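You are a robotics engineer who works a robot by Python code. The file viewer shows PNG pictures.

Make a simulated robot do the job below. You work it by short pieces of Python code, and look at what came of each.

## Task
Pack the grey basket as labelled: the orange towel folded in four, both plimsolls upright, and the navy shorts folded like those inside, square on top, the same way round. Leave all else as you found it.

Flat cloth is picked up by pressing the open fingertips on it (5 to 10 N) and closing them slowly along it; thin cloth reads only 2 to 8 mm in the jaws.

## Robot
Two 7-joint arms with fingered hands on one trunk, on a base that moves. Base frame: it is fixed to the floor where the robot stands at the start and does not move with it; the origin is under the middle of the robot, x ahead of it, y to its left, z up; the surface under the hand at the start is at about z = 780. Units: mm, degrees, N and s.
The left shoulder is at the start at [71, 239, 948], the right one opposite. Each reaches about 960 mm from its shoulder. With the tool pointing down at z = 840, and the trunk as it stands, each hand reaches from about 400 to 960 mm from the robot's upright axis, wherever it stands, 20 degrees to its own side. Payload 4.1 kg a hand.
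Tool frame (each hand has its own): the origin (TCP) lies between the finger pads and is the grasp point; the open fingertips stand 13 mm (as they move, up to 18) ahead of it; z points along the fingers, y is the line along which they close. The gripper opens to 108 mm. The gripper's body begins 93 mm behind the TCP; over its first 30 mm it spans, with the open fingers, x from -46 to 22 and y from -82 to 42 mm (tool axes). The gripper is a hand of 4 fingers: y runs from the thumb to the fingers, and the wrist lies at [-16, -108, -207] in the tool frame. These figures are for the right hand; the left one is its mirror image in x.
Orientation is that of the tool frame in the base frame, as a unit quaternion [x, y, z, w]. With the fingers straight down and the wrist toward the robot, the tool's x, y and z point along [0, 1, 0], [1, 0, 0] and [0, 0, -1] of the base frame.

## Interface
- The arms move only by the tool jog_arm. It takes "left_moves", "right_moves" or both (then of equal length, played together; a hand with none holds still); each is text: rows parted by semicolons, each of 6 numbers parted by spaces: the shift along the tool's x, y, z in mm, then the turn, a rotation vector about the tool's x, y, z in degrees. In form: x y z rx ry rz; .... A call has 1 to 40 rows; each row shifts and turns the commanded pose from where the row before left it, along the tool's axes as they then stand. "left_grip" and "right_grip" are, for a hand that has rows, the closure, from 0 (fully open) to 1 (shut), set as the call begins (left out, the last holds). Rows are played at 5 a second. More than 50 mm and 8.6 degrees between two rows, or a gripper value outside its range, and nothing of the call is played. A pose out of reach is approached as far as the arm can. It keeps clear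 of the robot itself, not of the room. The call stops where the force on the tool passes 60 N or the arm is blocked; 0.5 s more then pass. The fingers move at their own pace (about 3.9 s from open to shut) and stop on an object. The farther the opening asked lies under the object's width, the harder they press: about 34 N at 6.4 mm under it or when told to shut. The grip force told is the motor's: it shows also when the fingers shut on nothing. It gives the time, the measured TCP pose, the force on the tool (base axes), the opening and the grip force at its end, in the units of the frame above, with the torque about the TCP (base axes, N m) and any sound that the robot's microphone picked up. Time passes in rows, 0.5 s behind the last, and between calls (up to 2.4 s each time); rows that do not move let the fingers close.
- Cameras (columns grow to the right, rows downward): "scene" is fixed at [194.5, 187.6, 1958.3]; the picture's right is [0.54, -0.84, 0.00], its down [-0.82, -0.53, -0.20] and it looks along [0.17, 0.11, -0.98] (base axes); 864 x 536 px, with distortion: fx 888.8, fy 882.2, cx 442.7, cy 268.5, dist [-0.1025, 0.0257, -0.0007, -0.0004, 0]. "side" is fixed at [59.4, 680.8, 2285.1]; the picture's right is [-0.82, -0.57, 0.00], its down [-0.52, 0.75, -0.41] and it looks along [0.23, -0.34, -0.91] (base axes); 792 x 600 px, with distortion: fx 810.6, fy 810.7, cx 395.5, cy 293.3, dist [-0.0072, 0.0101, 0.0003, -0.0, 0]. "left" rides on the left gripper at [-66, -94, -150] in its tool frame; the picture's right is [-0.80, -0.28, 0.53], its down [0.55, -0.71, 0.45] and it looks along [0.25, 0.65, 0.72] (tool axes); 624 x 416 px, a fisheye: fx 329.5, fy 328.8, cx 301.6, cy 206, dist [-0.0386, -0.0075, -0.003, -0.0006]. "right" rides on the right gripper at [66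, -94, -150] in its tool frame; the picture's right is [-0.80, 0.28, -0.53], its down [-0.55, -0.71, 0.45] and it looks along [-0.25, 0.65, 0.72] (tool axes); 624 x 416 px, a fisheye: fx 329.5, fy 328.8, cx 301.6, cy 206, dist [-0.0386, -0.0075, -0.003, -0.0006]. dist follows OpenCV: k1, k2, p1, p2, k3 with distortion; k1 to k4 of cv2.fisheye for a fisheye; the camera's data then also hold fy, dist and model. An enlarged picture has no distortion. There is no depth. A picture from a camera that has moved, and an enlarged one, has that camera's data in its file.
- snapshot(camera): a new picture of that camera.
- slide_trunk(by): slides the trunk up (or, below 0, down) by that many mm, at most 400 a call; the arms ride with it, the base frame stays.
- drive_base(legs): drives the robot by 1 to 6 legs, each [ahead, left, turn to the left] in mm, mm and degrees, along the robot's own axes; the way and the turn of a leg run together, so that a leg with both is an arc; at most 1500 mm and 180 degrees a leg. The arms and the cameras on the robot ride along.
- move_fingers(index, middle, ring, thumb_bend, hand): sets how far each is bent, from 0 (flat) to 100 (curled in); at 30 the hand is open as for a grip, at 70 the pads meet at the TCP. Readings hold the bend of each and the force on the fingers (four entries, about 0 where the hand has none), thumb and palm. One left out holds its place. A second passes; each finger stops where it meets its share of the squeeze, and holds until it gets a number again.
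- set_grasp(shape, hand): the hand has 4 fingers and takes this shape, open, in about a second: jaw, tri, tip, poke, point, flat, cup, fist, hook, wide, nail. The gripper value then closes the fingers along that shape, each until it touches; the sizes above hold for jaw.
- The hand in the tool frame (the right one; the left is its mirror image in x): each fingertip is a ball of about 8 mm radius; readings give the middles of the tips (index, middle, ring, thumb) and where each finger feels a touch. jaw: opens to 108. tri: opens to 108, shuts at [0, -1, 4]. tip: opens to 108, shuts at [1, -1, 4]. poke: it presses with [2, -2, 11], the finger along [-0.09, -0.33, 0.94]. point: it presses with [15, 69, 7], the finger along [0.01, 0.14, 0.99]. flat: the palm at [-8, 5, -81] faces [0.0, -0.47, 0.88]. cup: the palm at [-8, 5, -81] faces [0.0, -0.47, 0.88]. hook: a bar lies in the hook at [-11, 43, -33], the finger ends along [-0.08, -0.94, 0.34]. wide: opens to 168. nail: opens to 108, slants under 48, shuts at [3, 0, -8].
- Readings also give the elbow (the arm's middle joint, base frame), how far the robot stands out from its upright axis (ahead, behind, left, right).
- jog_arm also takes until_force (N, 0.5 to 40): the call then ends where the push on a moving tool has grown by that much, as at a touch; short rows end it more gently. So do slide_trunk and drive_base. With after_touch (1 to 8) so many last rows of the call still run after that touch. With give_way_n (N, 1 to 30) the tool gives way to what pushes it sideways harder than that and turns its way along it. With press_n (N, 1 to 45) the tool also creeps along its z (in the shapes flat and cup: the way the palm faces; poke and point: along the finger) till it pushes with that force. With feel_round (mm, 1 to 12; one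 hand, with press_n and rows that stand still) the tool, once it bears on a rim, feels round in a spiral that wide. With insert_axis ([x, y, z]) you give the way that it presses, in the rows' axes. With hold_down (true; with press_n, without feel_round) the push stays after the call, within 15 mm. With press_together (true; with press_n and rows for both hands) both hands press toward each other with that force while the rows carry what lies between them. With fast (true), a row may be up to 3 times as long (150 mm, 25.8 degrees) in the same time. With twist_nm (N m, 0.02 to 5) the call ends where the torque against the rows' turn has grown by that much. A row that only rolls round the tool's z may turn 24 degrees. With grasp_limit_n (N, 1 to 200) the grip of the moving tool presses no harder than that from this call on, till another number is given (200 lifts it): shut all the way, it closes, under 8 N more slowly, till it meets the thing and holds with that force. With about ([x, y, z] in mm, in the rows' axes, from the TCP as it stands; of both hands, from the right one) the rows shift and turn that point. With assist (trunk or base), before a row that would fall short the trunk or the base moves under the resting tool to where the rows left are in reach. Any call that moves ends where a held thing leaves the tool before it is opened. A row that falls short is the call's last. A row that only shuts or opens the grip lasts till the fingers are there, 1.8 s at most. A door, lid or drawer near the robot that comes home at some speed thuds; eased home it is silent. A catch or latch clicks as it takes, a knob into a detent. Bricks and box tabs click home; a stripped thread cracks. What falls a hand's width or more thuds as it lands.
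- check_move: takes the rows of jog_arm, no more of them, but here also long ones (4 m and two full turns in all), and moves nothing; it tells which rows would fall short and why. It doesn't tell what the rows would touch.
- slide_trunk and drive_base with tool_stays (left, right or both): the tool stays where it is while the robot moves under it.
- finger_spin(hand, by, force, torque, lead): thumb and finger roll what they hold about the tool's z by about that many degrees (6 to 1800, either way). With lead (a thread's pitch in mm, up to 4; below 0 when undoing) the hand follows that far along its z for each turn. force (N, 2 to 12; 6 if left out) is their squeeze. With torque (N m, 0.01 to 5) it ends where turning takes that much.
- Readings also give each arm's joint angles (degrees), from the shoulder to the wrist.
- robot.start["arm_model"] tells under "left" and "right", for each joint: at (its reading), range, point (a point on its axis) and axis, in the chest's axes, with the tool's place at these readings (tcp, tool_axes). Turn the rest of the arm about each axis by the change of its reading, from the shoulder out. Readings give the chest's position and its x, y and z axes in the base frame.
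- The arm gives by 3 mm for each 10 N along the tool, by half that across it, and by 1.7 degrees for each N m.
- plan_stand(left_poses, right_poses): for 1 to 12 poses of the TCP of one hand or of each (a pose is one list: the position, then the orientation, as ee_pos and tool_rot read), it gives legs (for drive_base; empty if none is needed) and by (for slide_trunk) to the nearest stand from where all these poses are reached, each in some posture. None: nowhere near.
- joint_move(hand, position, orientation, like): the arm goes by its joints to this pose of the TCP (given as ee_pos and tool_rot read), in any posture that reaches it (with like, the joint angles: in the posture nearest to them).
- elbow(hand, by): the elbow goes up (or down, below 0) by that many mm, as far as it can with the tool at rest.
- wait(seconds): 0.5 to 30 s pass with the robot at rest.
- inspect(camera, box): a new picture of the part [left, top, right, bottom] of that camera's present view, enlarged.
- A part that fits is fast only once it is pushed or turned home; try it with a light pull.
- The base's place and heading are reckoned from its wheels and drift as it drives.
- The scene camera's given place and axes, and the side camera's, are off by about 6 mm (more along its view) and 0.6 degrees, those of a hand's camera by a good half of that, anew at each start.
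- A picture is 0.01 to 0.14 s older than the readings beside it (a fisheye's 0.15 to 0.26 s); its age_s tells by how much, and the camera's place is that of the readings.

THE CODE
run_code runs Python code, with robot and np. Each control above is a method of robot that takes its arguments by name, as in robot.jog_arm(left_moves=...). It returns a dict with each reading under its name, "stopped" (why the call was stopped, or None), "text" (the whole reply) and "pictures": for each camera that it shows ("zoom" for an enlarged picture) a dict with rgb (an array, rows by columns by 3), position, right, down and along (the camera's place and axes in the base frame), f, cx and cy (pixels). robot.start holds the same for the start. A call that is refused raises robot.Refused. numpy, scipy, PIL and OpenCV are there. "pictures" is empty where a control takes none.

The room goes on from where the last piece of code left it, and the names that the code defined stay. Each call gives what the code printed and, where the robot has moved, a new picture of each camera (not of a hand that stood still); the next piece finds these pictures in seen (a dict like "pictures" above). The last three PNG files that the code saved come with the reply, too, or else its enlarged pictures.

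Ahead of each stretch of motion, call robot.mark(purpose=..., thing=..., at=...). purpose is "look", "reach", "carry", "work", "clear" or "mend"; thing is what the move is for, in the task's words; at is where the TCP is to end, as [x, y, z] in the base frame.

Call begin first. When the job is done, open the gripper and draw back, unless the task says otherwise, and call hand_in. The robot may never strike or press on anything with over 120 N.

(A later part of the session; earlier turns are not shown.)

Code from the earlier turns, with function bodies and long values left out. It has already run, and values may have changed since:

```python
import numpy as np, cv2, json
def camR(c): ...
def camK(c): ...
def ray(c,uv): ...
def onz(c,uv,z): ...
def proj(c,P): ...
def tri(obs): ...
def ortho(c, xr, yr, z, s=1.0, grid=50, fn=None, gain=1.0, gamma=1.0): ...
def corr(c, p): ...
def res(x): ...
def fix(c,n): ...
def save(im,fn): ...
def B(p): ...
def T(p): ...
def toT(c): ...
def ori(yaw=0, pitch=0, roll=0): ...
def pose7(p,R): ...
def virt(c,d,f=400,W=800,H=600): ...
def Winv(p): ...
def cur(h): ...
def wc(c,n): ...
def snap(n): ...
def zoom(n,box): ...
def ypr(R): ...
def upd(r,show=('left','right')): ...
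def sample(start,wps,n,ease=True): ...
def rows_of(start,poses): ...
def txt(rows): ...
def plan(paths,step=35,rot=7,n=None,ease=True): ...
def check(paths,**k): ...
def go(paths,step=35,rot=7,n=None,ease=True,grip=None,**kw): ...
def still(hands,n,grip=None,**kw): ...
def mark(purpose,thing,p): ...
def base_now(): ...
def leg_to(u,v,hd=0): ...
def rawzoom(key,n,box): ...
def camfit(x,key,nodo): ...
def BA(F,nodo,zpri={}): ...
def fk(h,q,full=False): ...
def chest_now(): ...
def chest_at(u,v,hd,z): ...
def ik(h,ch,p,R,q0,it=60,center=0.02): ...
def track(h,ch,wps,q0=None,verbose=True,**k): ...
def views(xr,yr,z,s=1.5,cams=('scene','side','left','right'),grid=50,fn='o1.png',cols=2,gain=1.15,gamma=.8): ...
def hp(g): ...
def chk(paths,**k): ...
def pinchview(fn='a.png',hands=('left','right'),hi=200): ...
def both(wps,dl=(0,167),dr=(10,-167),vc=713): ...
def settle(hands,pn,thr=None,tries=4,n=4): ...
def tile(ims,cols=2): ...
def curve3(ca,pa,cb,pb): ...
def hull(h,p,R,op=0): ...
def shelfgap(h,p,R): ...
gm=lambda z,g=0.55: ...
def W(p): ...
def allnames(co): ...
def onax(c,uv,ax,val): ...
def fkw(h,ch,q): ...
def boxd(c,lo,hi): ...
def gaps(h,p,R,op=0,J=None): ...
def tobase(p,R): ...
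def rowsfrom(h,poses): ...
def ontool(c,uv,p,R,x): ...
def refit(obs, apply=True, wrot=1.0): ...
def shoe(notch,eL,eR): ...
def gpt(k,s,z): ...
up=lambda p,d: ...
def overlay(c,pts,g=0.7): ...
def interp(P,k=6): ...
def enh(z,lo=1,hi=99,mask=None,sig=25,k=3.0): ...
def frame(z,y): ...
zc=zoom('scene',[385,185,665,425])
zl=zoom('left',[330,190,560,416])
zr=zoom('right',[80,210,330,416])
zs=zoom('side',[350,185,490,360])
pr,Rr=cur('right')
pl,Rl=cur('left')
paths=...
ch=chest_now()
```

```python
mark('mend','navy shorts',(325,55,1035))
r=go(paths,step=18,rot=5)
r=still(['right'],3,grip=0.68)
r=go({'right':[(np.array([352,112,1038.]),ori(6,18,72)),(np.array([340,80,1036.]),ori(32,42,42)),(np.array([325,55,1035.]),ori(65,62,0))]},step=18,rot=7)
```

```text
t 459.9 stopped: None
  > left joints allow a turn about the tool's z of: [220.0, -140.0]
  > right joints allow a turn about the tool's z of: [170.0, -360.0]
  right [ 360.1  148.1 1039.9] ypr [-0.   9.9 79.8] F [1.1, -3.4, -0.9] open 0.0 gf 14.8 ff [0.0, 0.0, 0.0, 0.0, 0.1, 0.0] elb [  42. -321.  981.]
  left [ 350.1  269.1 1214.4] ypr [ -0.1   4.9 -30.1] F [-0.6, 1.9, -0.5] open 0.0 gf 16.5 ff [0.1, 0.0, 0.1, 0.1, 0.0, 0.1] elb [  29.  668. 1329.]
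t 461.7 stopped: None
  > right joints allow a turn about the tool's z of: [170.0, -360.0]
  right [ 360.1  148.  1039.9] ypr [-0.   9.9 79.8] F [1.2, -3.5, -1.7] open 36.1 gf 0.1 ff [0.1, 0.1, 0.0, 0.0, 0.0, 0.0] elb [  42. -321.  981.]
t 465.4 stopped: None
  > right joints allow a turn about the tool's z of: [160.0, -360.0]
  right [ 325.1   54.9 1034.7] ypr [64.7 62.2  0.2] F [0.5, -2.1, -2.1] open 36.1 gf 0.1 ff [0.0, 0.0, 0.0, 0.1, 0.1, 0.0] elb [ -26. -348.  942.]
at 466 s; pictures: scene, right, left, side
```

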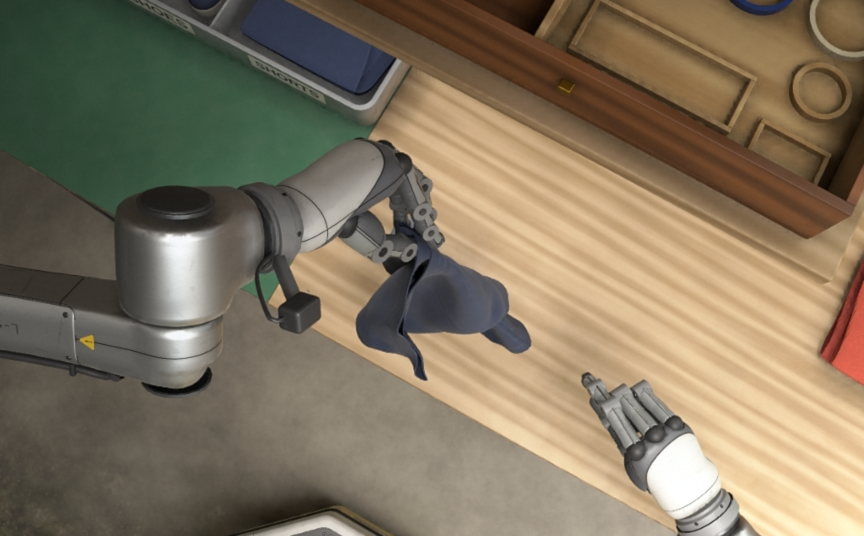

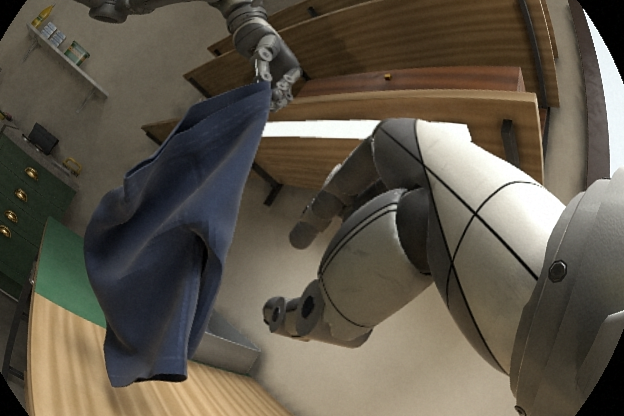

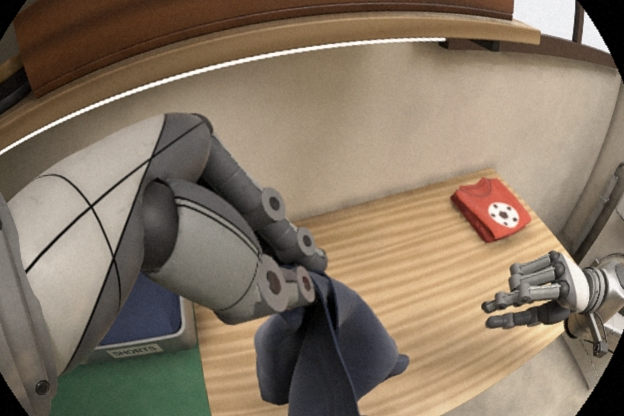

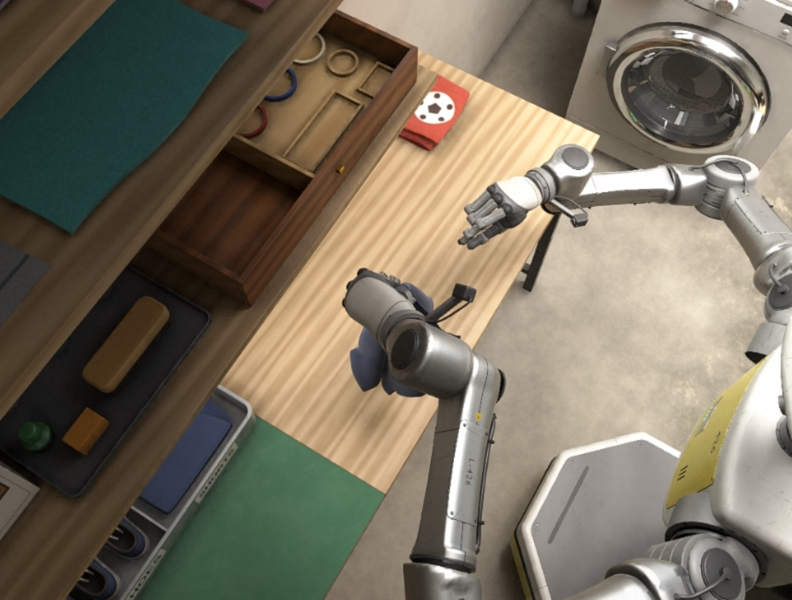

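```python
zc=zoom('scene',[335,235,545,395]); zr=zoom('right',[60,120,230,290]); zr2=zoom('right',[50,70,330,400]); zl=zoom('left',[240,250,420,416])
save(gm(zc,.45),'o1.png'); save(tile([gm(zr,.45),enh(zr,sig=10,k=2),gm(zr2,.45),gm(zl,.45)]),'o2.png')
```

```text
at 468 s; pictures: o1.png, o2.png
```

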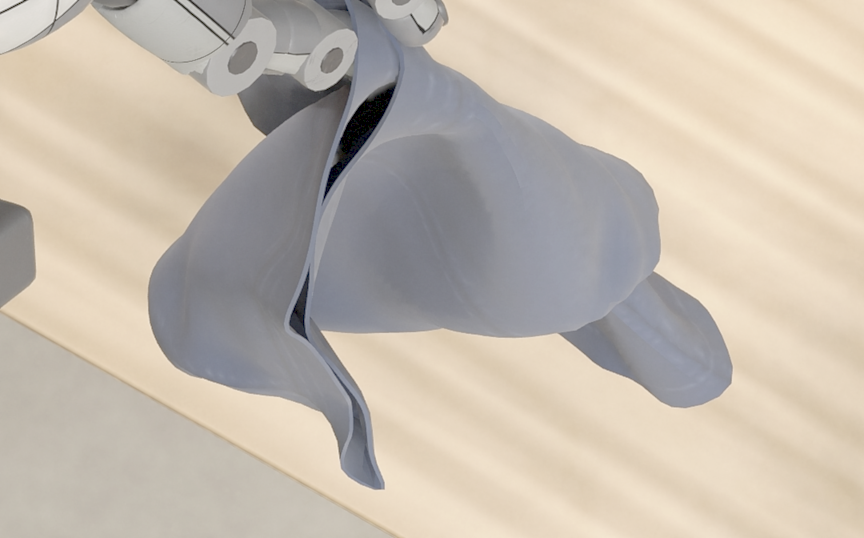

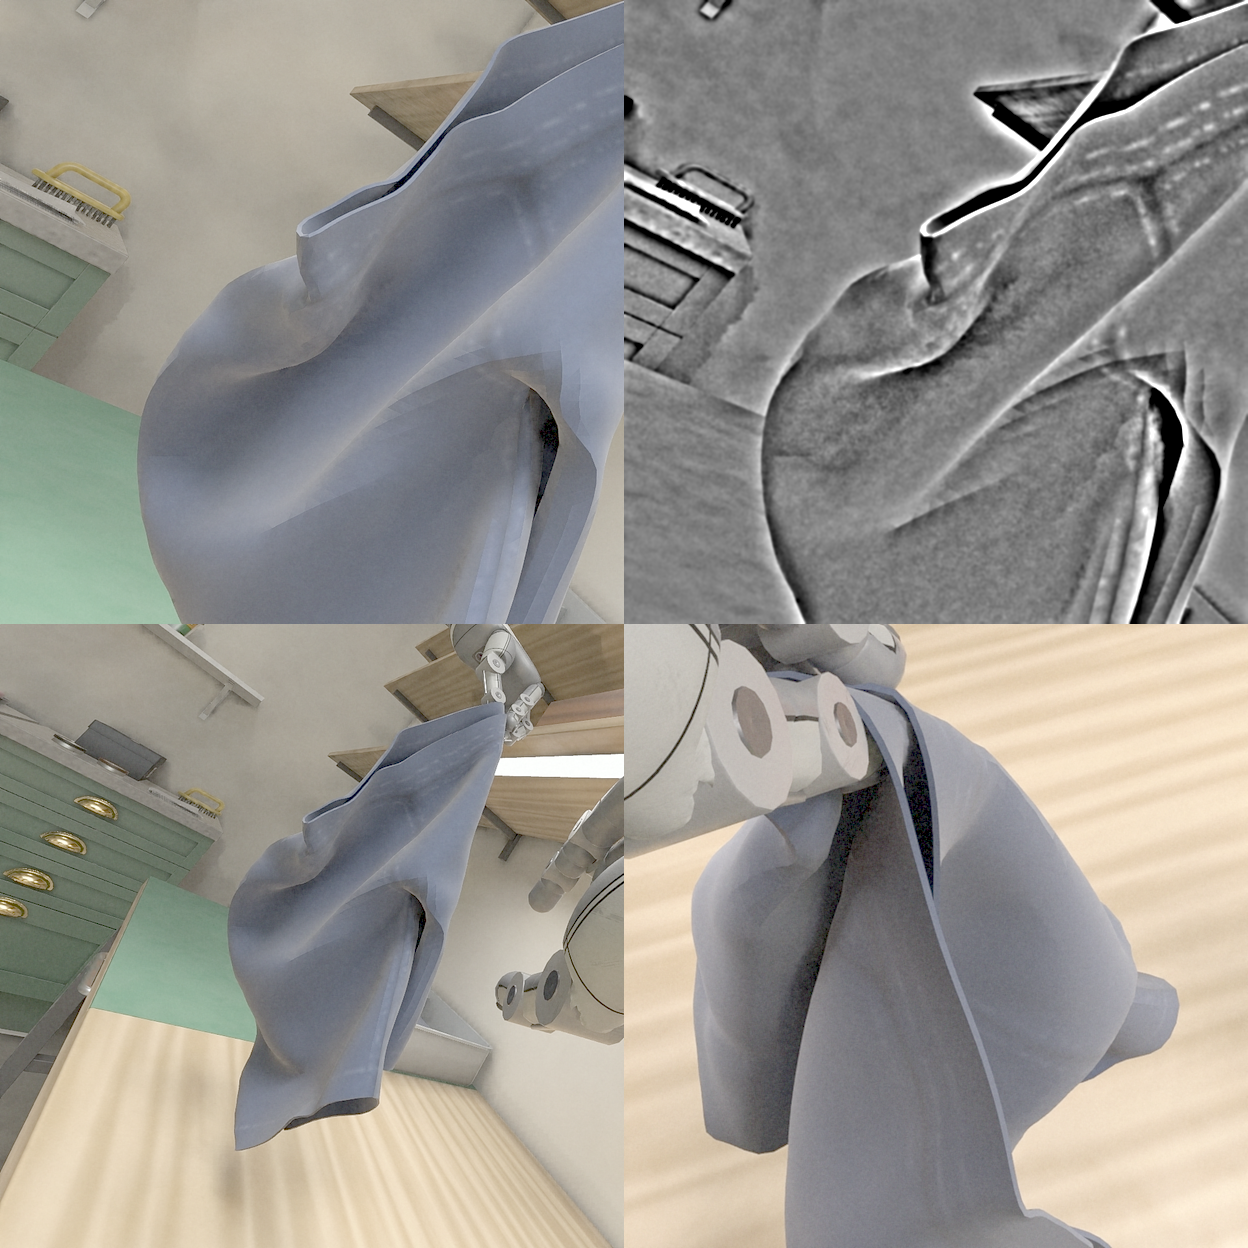

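```python
zc2=zoom('scene',[390,320,450,390]); zr3=zoom('right',[100,150,180,230])
save(tile([gm(zc2,.45),enh(zc2,sig=14,k=2)]),'o1.png'); save(tile([gm(zr3,.45),enh(zr3,sig=14,k=2)]),'o2.png')
print('junction far',tri([(zc,(388,172)),(zr,(520,178))]))
e1=curve3(zr,[(620,40),(560,72),(505,108),(445,130),(420,165),(395,196),(350,213),(315,234),(300,235)],zc,[(402,60),(396,100),(365,145),(332,190),(318,230),(310,280),(308,320),(335,355),(360,395),(371,430),(374,462),(383,488)])
print(np.linalg.norm(np.diff(e1,axis=0),axis=1).round())
```

```text
junction far (array([ 317.8,  260.4, 1096.9]), [11.3, 11.3])
(620, 40) (array([ 306.2,  260.5, 1170.4]), [0.2, 0.2])
(560, 72) (array([ 293.8,  259.9, 1140.7]), [0.3, 0.3])
(505, 108) (array([ 283.6,  256.8, 1112.7]), [0.2, 0.2])
(445, 130) (array([ 264.2,  227.8, 1085.1]), [0.1, 0.1])
(420, 165) (array([ 264.6,  227.8, 1070.1]), [0.1, 0.1])
(395, 196) (array([ 264.4,  227.7, 1056.5]), [0.1, 0.1])
(350, 213) (array([ 254.9,  220.2, 1043. ]), [0.1, 0.1])
(315, 234) (array([ 250.1,  215.2, 1031.5]), [0.5, 0.5])
(300, 235) (array([ 248.7,  215.6, 1029. ]), [2.1, 2.1])
[32. 30. 44. 15. 14. 18. 13.  3.]
at 468 s; pictures: o1.png, o2.png
```

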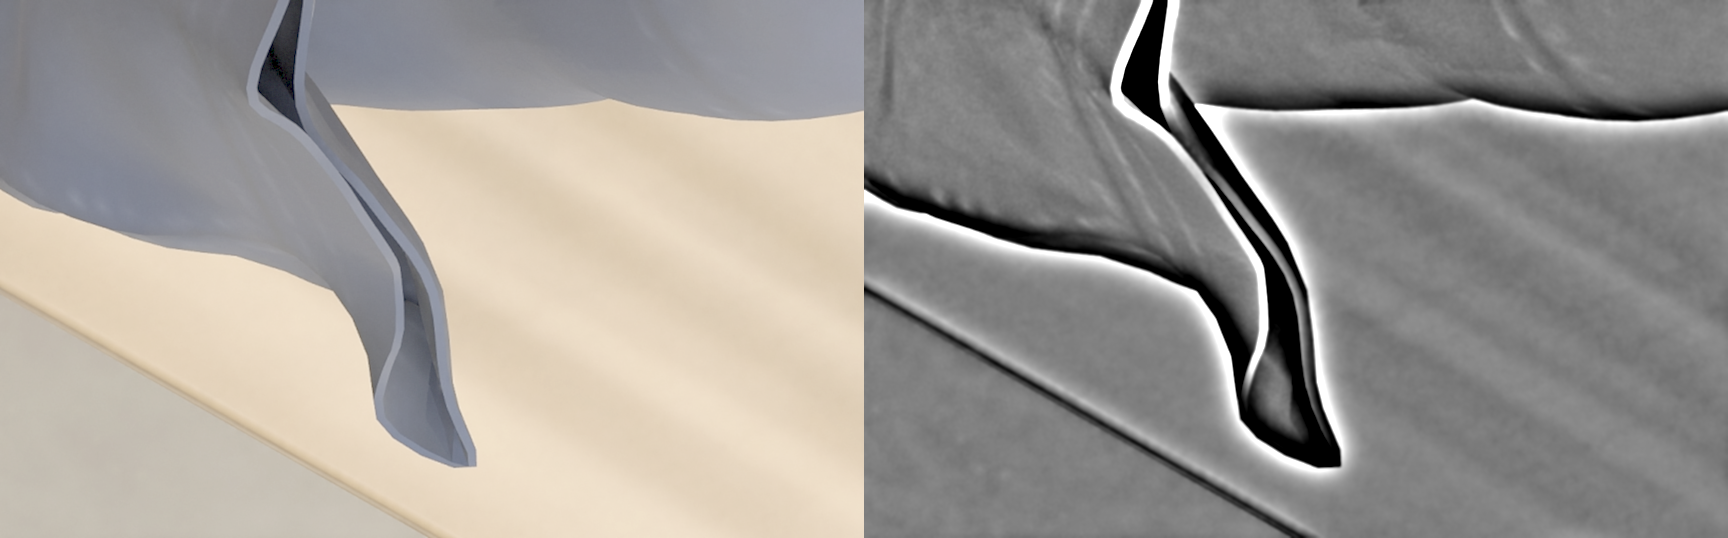

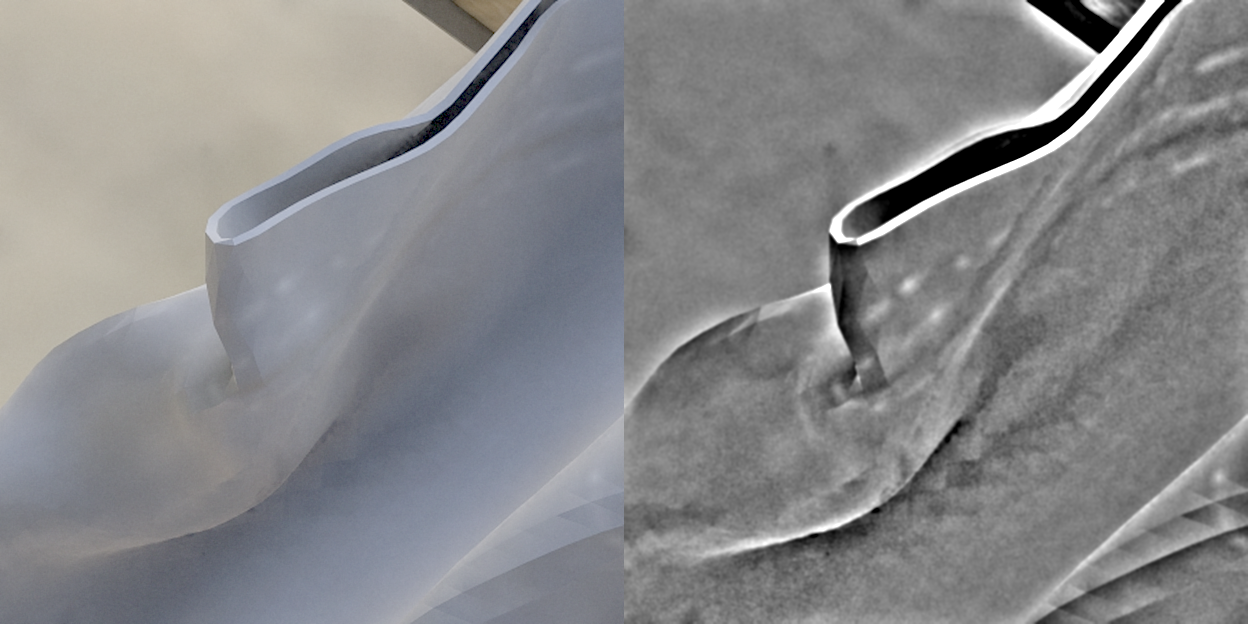

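```python
zc3=zoom('scene',[350,250,480,385]); zl=zoom('left',[270,280,400,416]); zs=zoom('side',[340,290,450,410])
save(tile([gm(zc3,.45),enh(zc3,sig=10,k=3.5)]),'o1.png'); save(tile([gm(zl,.45),enh(zl,sig=10,k=3)]),'o2.png'); save(gm(zs,.45),'o3.png')
print('K1',tri([(zc2,(474,464)),(zr3,(210,238))]))
for p in [(222,205),(245,195),(270,182),(300,165),(340,142)]: print('K2',p,tri([(zc2,(378,415)),(zr3,p)]))
```

```text
K1 (array([ 248.3,  215. , 1029. ]), [2.3, 2.3])
K2 (222, 205) (array([ 248.4,  229.3, 1034. ]), [1.2, 1.2])
K2 (245, 195) (array([ 249.1,  229. , 1036.9]), [0.4, 0.4])
K2 (270, 182) (array([ 249.7,  228.6, 1040.3]), [0.4, 0.4])
K2 (300, 165) (array([ 250.4,  228.2, 1044.7]), [1.3, 1.3])
K2 (340, 142) (array([ 251.3,  227.6, 1050.6]), [2.5, 2.5])
at 468 s; pictures: o1.png, o2.png, o3.png
```

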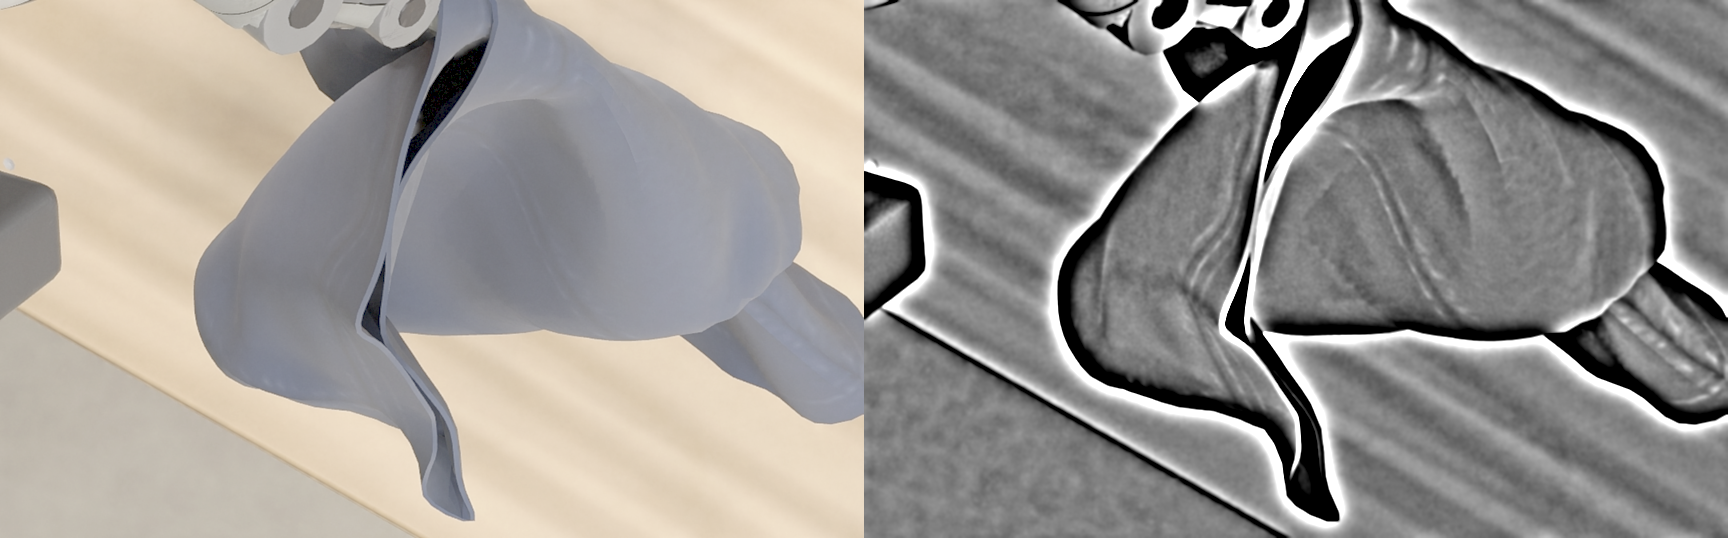

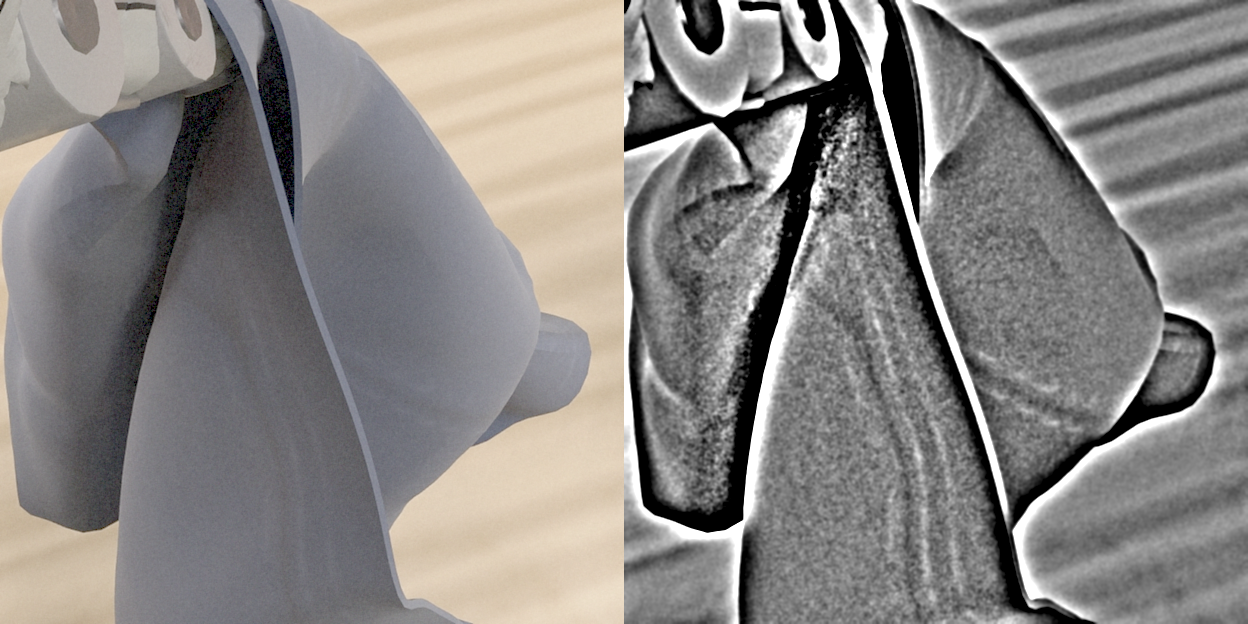

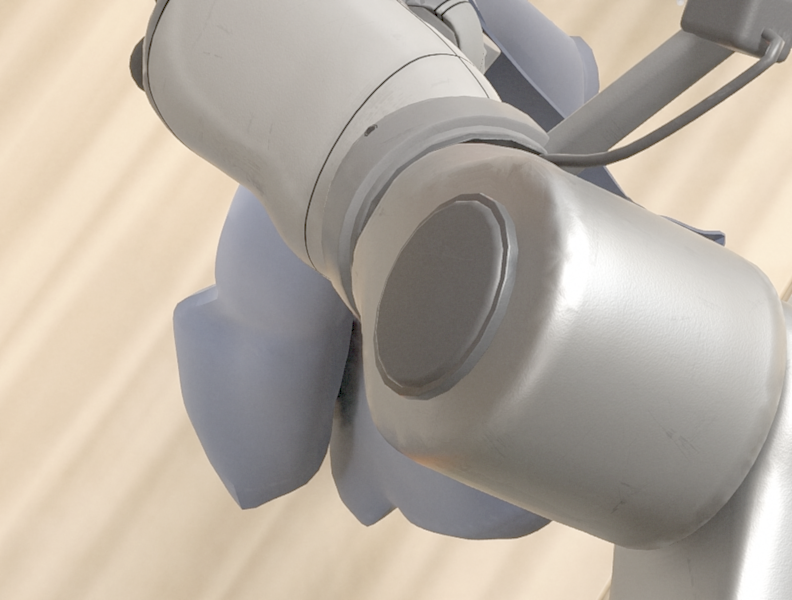

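```python
zr=zoom('right',[60,120,230,290]); zr4=zoom('right',[110,75,280,215])
print('far centre seam'); s1=curve3(zr,[(520,178),(532,210),(538,250)],zc3,[(430,135),(455,128),(490,150),(520,195),(548,255),(575,300),(600,330)])
print('near edge'); n1=curve3(zl,[(225,35),(255,100),(275,175),(300,260),(330,340),(360,420),(385,520),(405,603)],zc3,[(440,0),(438,50),(425,95),(402,160),(388,240),(372,285),(358,325)])
save(tile([gm(zr4,.45),enh(zr4,sig=10,k=2)]),'o1.png')
```

```text
far centre seam
(520, 178) (array([ 317.3,  270.7, 1098.4]), [7.4, 7.4])
(532, 210) (array([ 323.6,  269.9, 1089.5]), [2.1, 2.1])
(538, 250) (array([ 332.1,  265.7, 1076.2]), [0.0, 0.0])
near edge
(225, 35) (array([ 330.4,  266. , 1220.4]), [0.1, 0.1])
(255, 100) (array([ 324.4,  263.6, 1210.1]), [0.1, 0.1])
(275, 175) (array([ 317.8,  263. , 1197.9]), [0.0, 0.0])
(300, 260) (array([ 308.6,  262.3, 1186.7]), [0.1, 0.1])
(330, 340) (array([ 300.1,  260.7, 1174.6]), [0.0, 0.0])
(360, 420) (array([ 292. ,  258.6, 1159.6]), [0.3, 0.3])
(385, 520) (array([ 281.3,  257.8, 1140.7]), [0.1, 0.1])
(405, 603) (array([ 272.2,  257.5, 1124.7]), [0.4, 0.4])
at 468 s; pictures: o1.png
```

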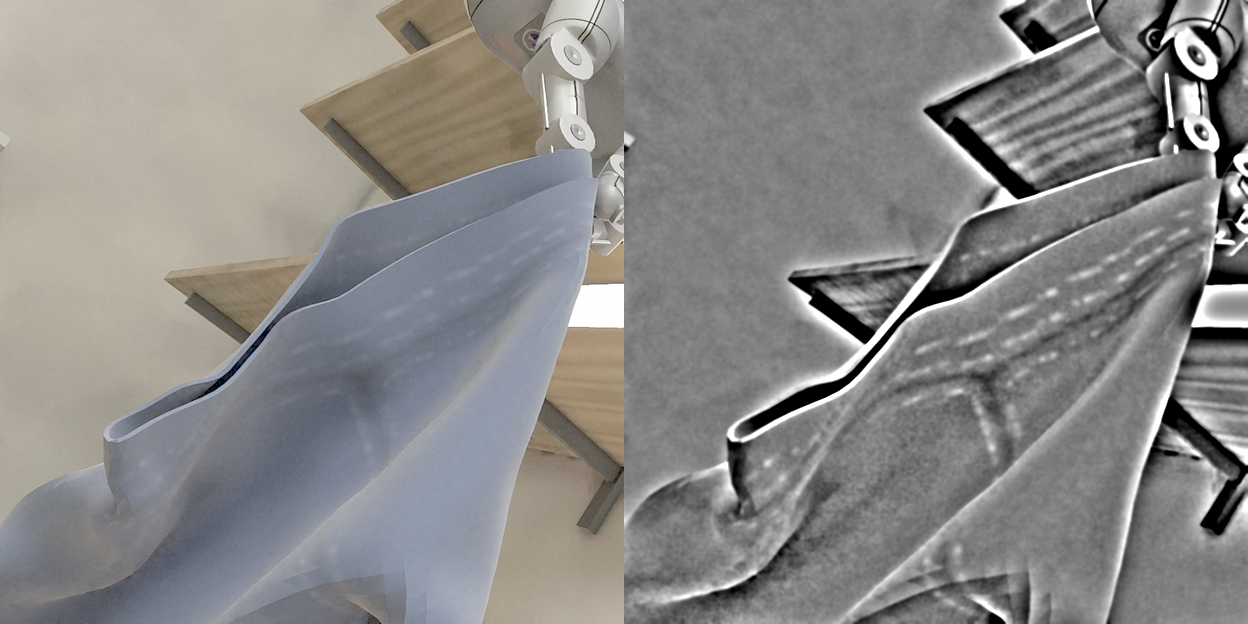

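```python
pr,Rr=cur('right'); pl,Rl=cur('left')
paths={'right':[(np.array([330,58,1045.]),ori(25,35,45)),(np.array([338,65,1055.]),ori(-5,0,70))],
       'left':[(np.array([350,270,1215.]),ori(32,3,-30)),(np.array([350,270,1215.]),ori(65,0,-30))]}
chk(paths,step=18,rot=6)
print([shelfgap('left',p,R)[0] for p,R in interp([(pl,Rl)]+paths['left'])])
mark('mend','navy shorts',(338,65,1055))
r=go(paths,step=18,rot=6)
```

```text
19 rows: ['every row is in reach']
[60, 63, 65, 66, 67, 69, 71, 73, 76, 79, 81, 84, 88]
t 473.3 stopped: None
  > left joints allow a turn about the tool's z of: [120.0, -20.0]
  > right joints allow a turn about the tool's z of: [150.0, -360.0]
  right [ 338.4   65.3 1055.2] ypr [-4.9  0.2 69.9] F [1.2, -0.9, -3.0] open 36.1 gf 0.2 ff [0.0, 0.0, 0.0, 0.0, 0.0, 0.1] elb [   3. -393. 1123.]
  left [ 350.1  270.4 1214.5] ypr [ 65.2   0.2 -29.8] F [0.4, 2.3, 1.4] open 0.0 gf 16.0 ff [0.0, 0.0, 0.1, 0.0, 0.0, 0.1] elb [  74.  544. 1396.]
at 473 s; pictures: scene, right, left, side
```

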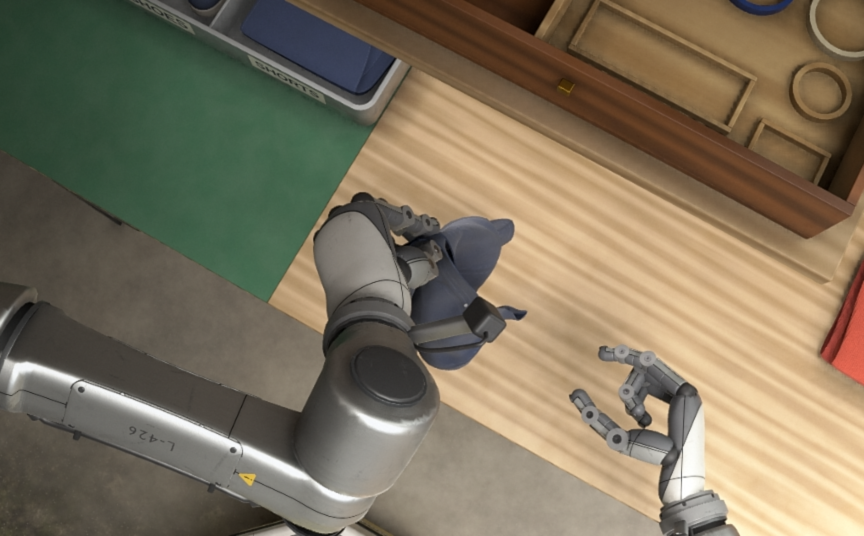

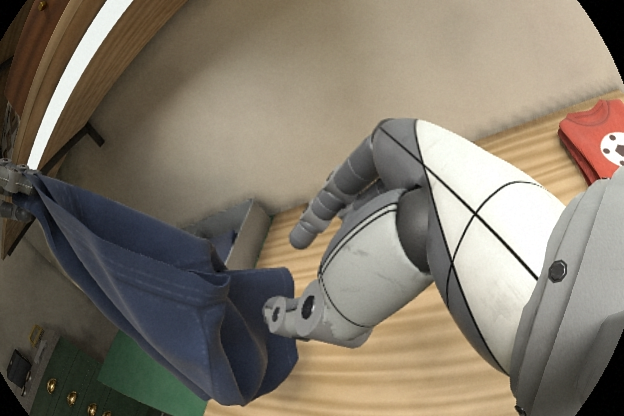

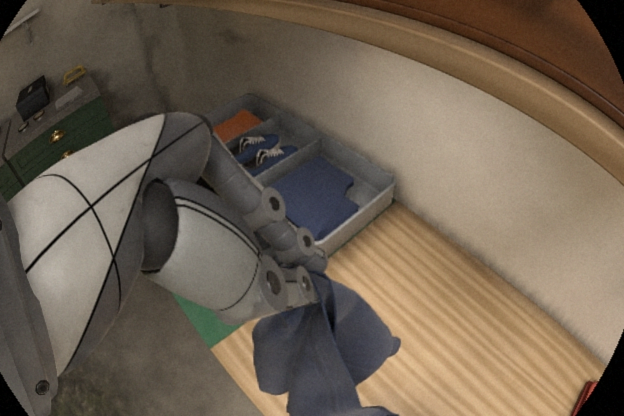

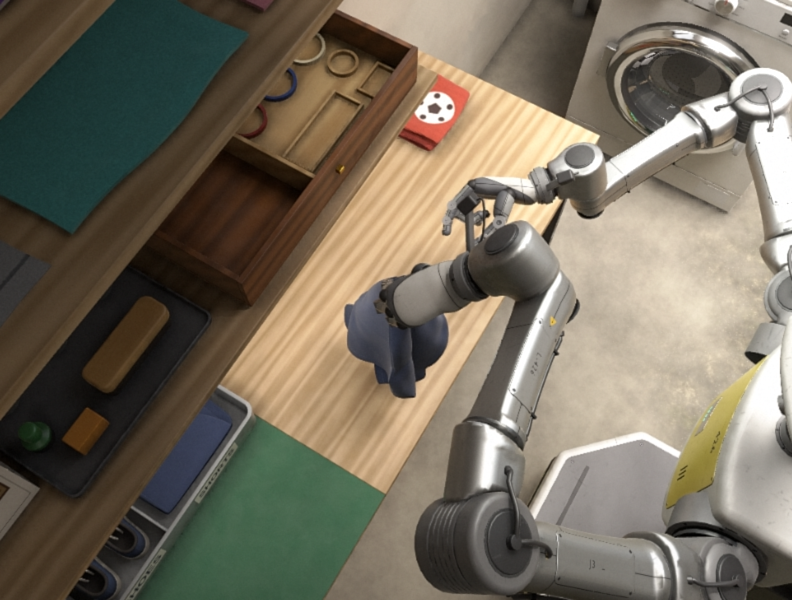

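```python
zr=zoom('right',[140,225,270,355]); zc=zoom('scene',[470,285,540,340]); zr2=zoom('right',[20,160,260,416])
save(tile([gm(zr,.45),enh(zr,sig=10,k=2),gm(zr2,.45),enh(zr2,sig=10,k=2)]),'o2.png'); save(gm(zc,.45),'o1.png')
```

```text
at 476 s; pictures: o2.png, o1.png
```

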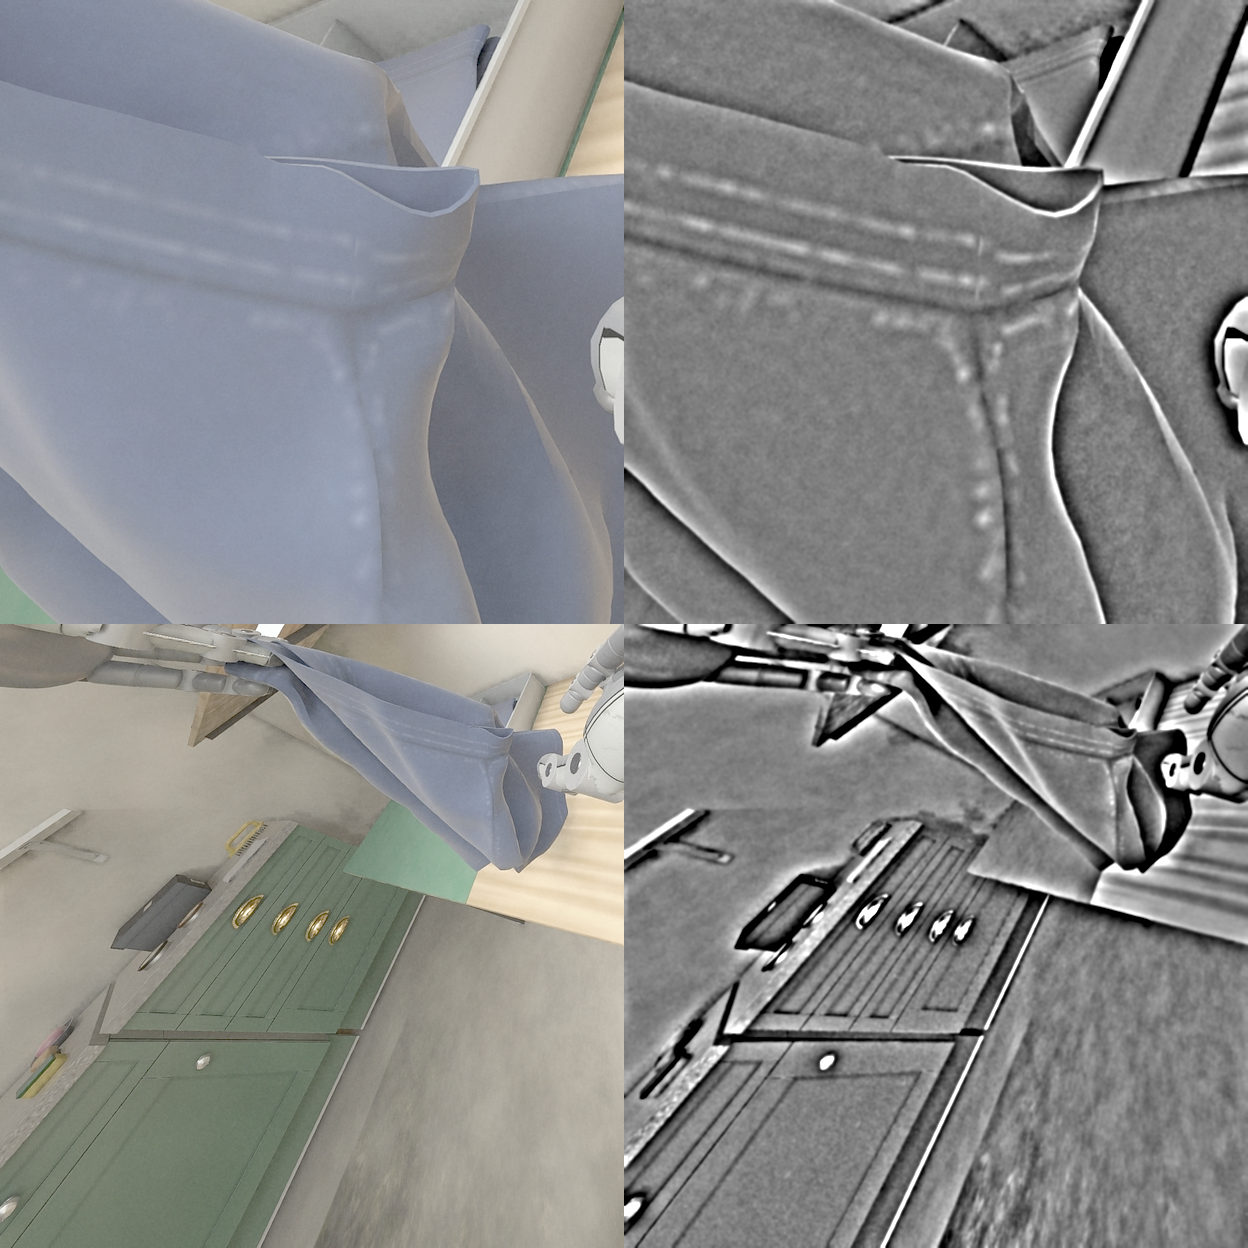

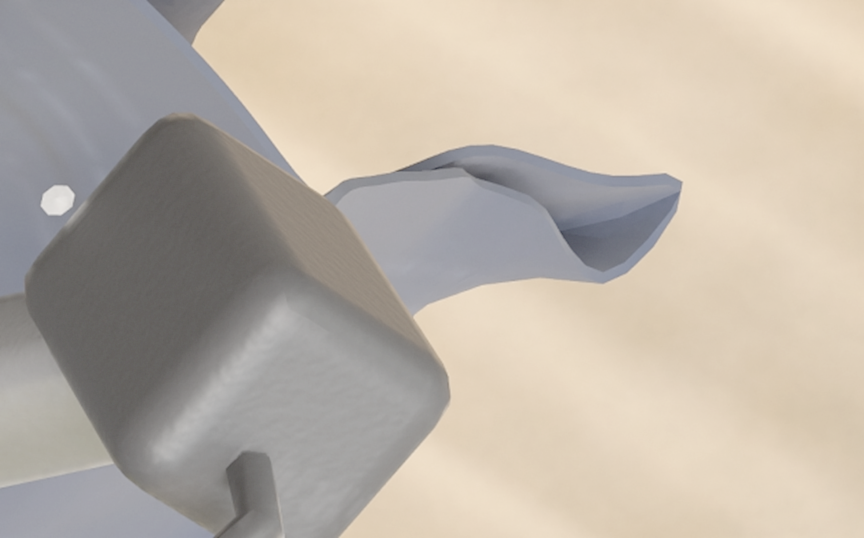

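```python
K1,e=tri([(zc,(680,185)),(zr,(477,172))]); print('K1',K1,e)
print('K2',tri([(zc,(603,278)),(zr,(432,214))]))
e1=curve3(zr,[(400,205),(355,182),(325,167),(270,160),(200,135)],zc,[(603,275),(575,250),(545,210),(500,185),(460,172),(400,174),(345,185),(325,200)])
e2=curve3(zr,[(440,168),(400,168),(340,162)],zc,[(680,185),(660,178),(600,175),(545,160),(485,147),(440,155),(400,170)])
print(proj(zc,[[345,185,1015],[340,190,1020],[350,190,1010]]))
for d in (170,190,210): 
    w=ray(zr,(455,285))[0]; print(d,(np.array(zr['position'])+w*d).round())
print(np.linalg.norm(K1-zr['position']))
```

```text
K1 [ 375.3  157.8 1035.8] [0.7, 0.7]
K2 (array([ 361.7,  160.2, 1040.2]), [0.9, 0.9])
(400, 205) (array([ 359.9,  160.9, 1047.6]), [0.1, 0.1])
(355, 182) (array([ 357.9,  161.1, 1059. ]), [0.0, 0.0])
(325, 167) (array([ 356.9,  162. , 1065.9]), [0.0, 0.0])
(270, 160) (array([ 358.8,  176.2, 1070.3]), [0.0, 0.0])
(200, 135) (array([ 355.7,  179.5, 1084.2]), [0.0, 0.0])
(440, 168) (array([ 372.8,  160.7, 1042.8]), [0.1, 0.1])
(400, 168) (array([ 369.5,  165.3, 1048.9]), [0.0, 0.0])
(340, 162) (array([ 365.8,  172. , 1058.5]), [0.0, 0.0])
[[319.4 325.4]
 [260.6 336.4]
 [298.9 270.6]]
170 [ 306.   79. 1083.]
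190 [ 315.   94. 1073.]
210 [ 324.  109. 1062.]
283.15806290917135
at 476 s; pictures: none, as the robot has not moved
```

```python
Rg=ori(24,3,66); pg=np.array([358.5,173,1041.]); print(Rg[:,2],Rg[:,1])
paths={'right':[(pg-50*Rg[:,2],ori(20,3,66)),(pg,Rg)]}
chk(paths,step=15,rot=6)
mark('reach','navy shorts',pg)
r=go(paths,step=15,rot=6)
zr=zoom('right',[190,190,360,360]); zc=zoom('scene',[470,270,570,350])
save(gm(zr,.45),'o2.png'); save(gm(zc,.45),'o1.png')
```

```text
[-0.4  0.8 -0.4] [0.9 0.4 0.1]
12 rows: ['every row is in reach']
t 479.1 stopped: None
  > right joints allow a turn about the tool's z of: [40.0, -120.0]
  right [ 357.8  173.8 1041.8] ypr [24.   2.6 66.3] F [1.3, -2.3, -2.8] open 36.1 gf 0.0 ff [0.1, 0.0, 0.0, 0.0, 0.0, 0.0] elb [ 109. -298. 1177.]
at 480 s; pictures: scene, right, side, o2.png, o1.png
```

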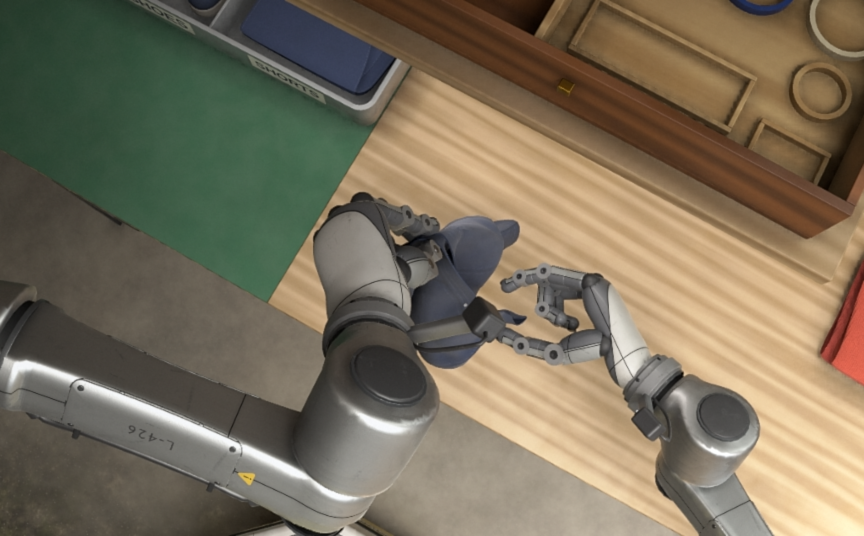

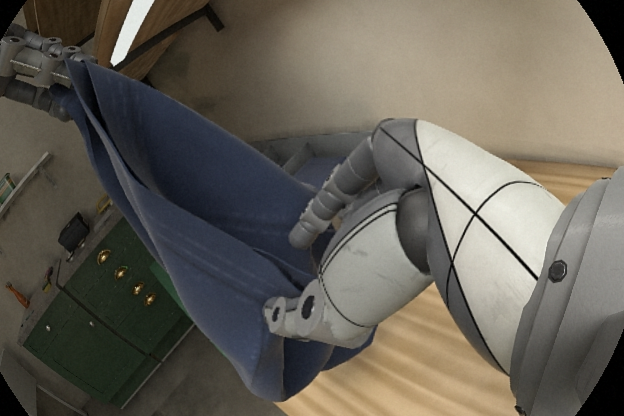

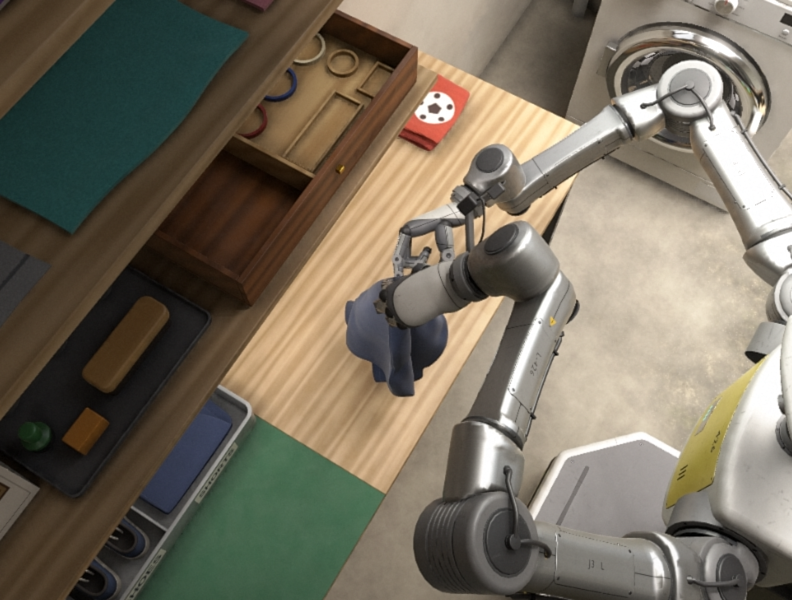

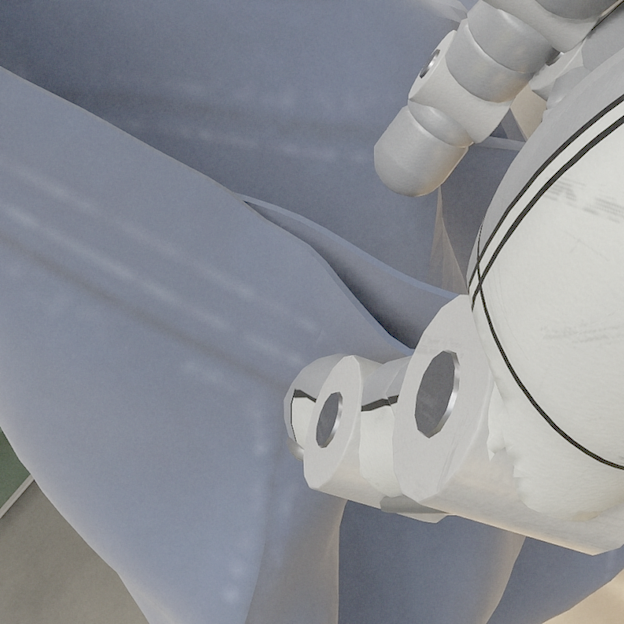

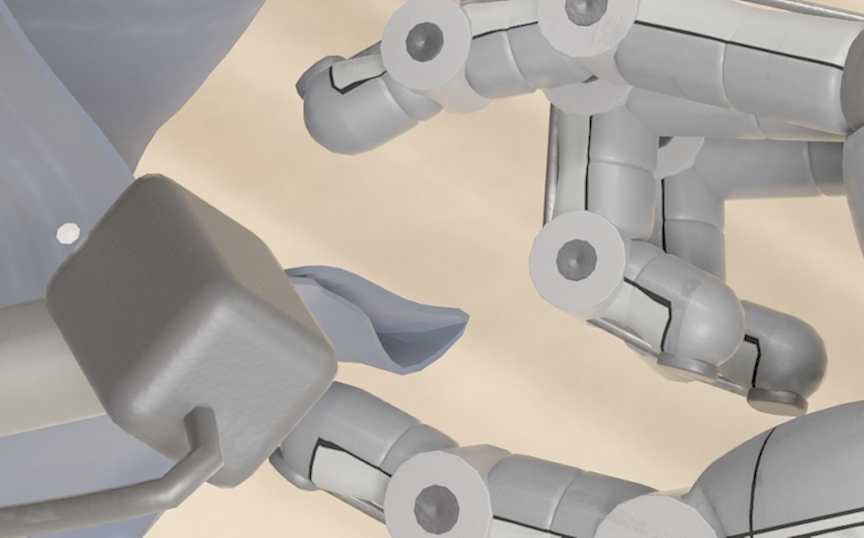

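```python
pr,Rr=cur('right')
r=go({'right':[(pr-6*Rr[:,1],Rr)]},n=7,grip={'right':1.0},grasp_limit_n=13)
zr=zoom('right',[190,190,360,360]); zc=zoom('scene',[470,270,570,350])
save(tile([gm(zr,.45),gm(zc,.45)]),'o2.png')
pr,Rr=cur('right'); pl,Rl=cur('left')
paths={'right':[(np.array([370,105,1085.]),ori(12,10,62)),(np.array([410,60,1115.]),ori(0,22,58)),(np.array([500,58,1108.]),ori(0,28,58)),(np.array([590,58,1100.]),ori(0,30,58))],
       'left':[(np.array([365,280,1170.]),ori(32,10,-36)),(np.array([410,282,1115.]),ori(0,25,-44)),(np.array([500,282,1108.]),ori(0,30,-46)),(np.array([590,282,1100.]),ori(0,32,-46))]}
chk(paths,step=22,rot=6)
print([shelfgap('right',p,R)[0] for p,R in interp([(pr,Rr)]+paths['right'],3)],[shelfgap('left',p,R)[0] for p,R in interp([(pl,Rl)]+paths['left'],3)])
print([gaps('left',p,R) for p,R in paths['left']])
```

```text
t 483.7 stopped: None
  > right joints allow a turn about the tool's z of: [40.0, -120.0]
  right [ 353.2  171.7 1041.2] ypr [23.9  2.6 66.2] F [0.7, -2.5, -0.7] open 0.0 gf 12.7 ff [0.0, 0.0, 0.1, 0.0, 0.0, 0.0] elb [ 106. -302. 1176.]
32 rows: ['every row is in reach']
[168, 162, 159, 154, 140, 127, 114, 113, 115, 117, 113, 108, 108] [88, 87, 88, 90, 89, 94, 104, 101, 103, 105, 98, 90, 87]
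[{'table': 365, 'basket': 362, 'shelf': 90, 'wall': 397}, {'table': 311, 'basket': 296, 'shelf': 104, 'wall': 336}, {'table': 305, 'basket': 276, 'shelf': 105, 'wall': 247}, {'table': 297, 'basket': 246, 'shelf': 87, 'wall': 158}]
at 484 s; pictures: scene, right, side, o2.png
```

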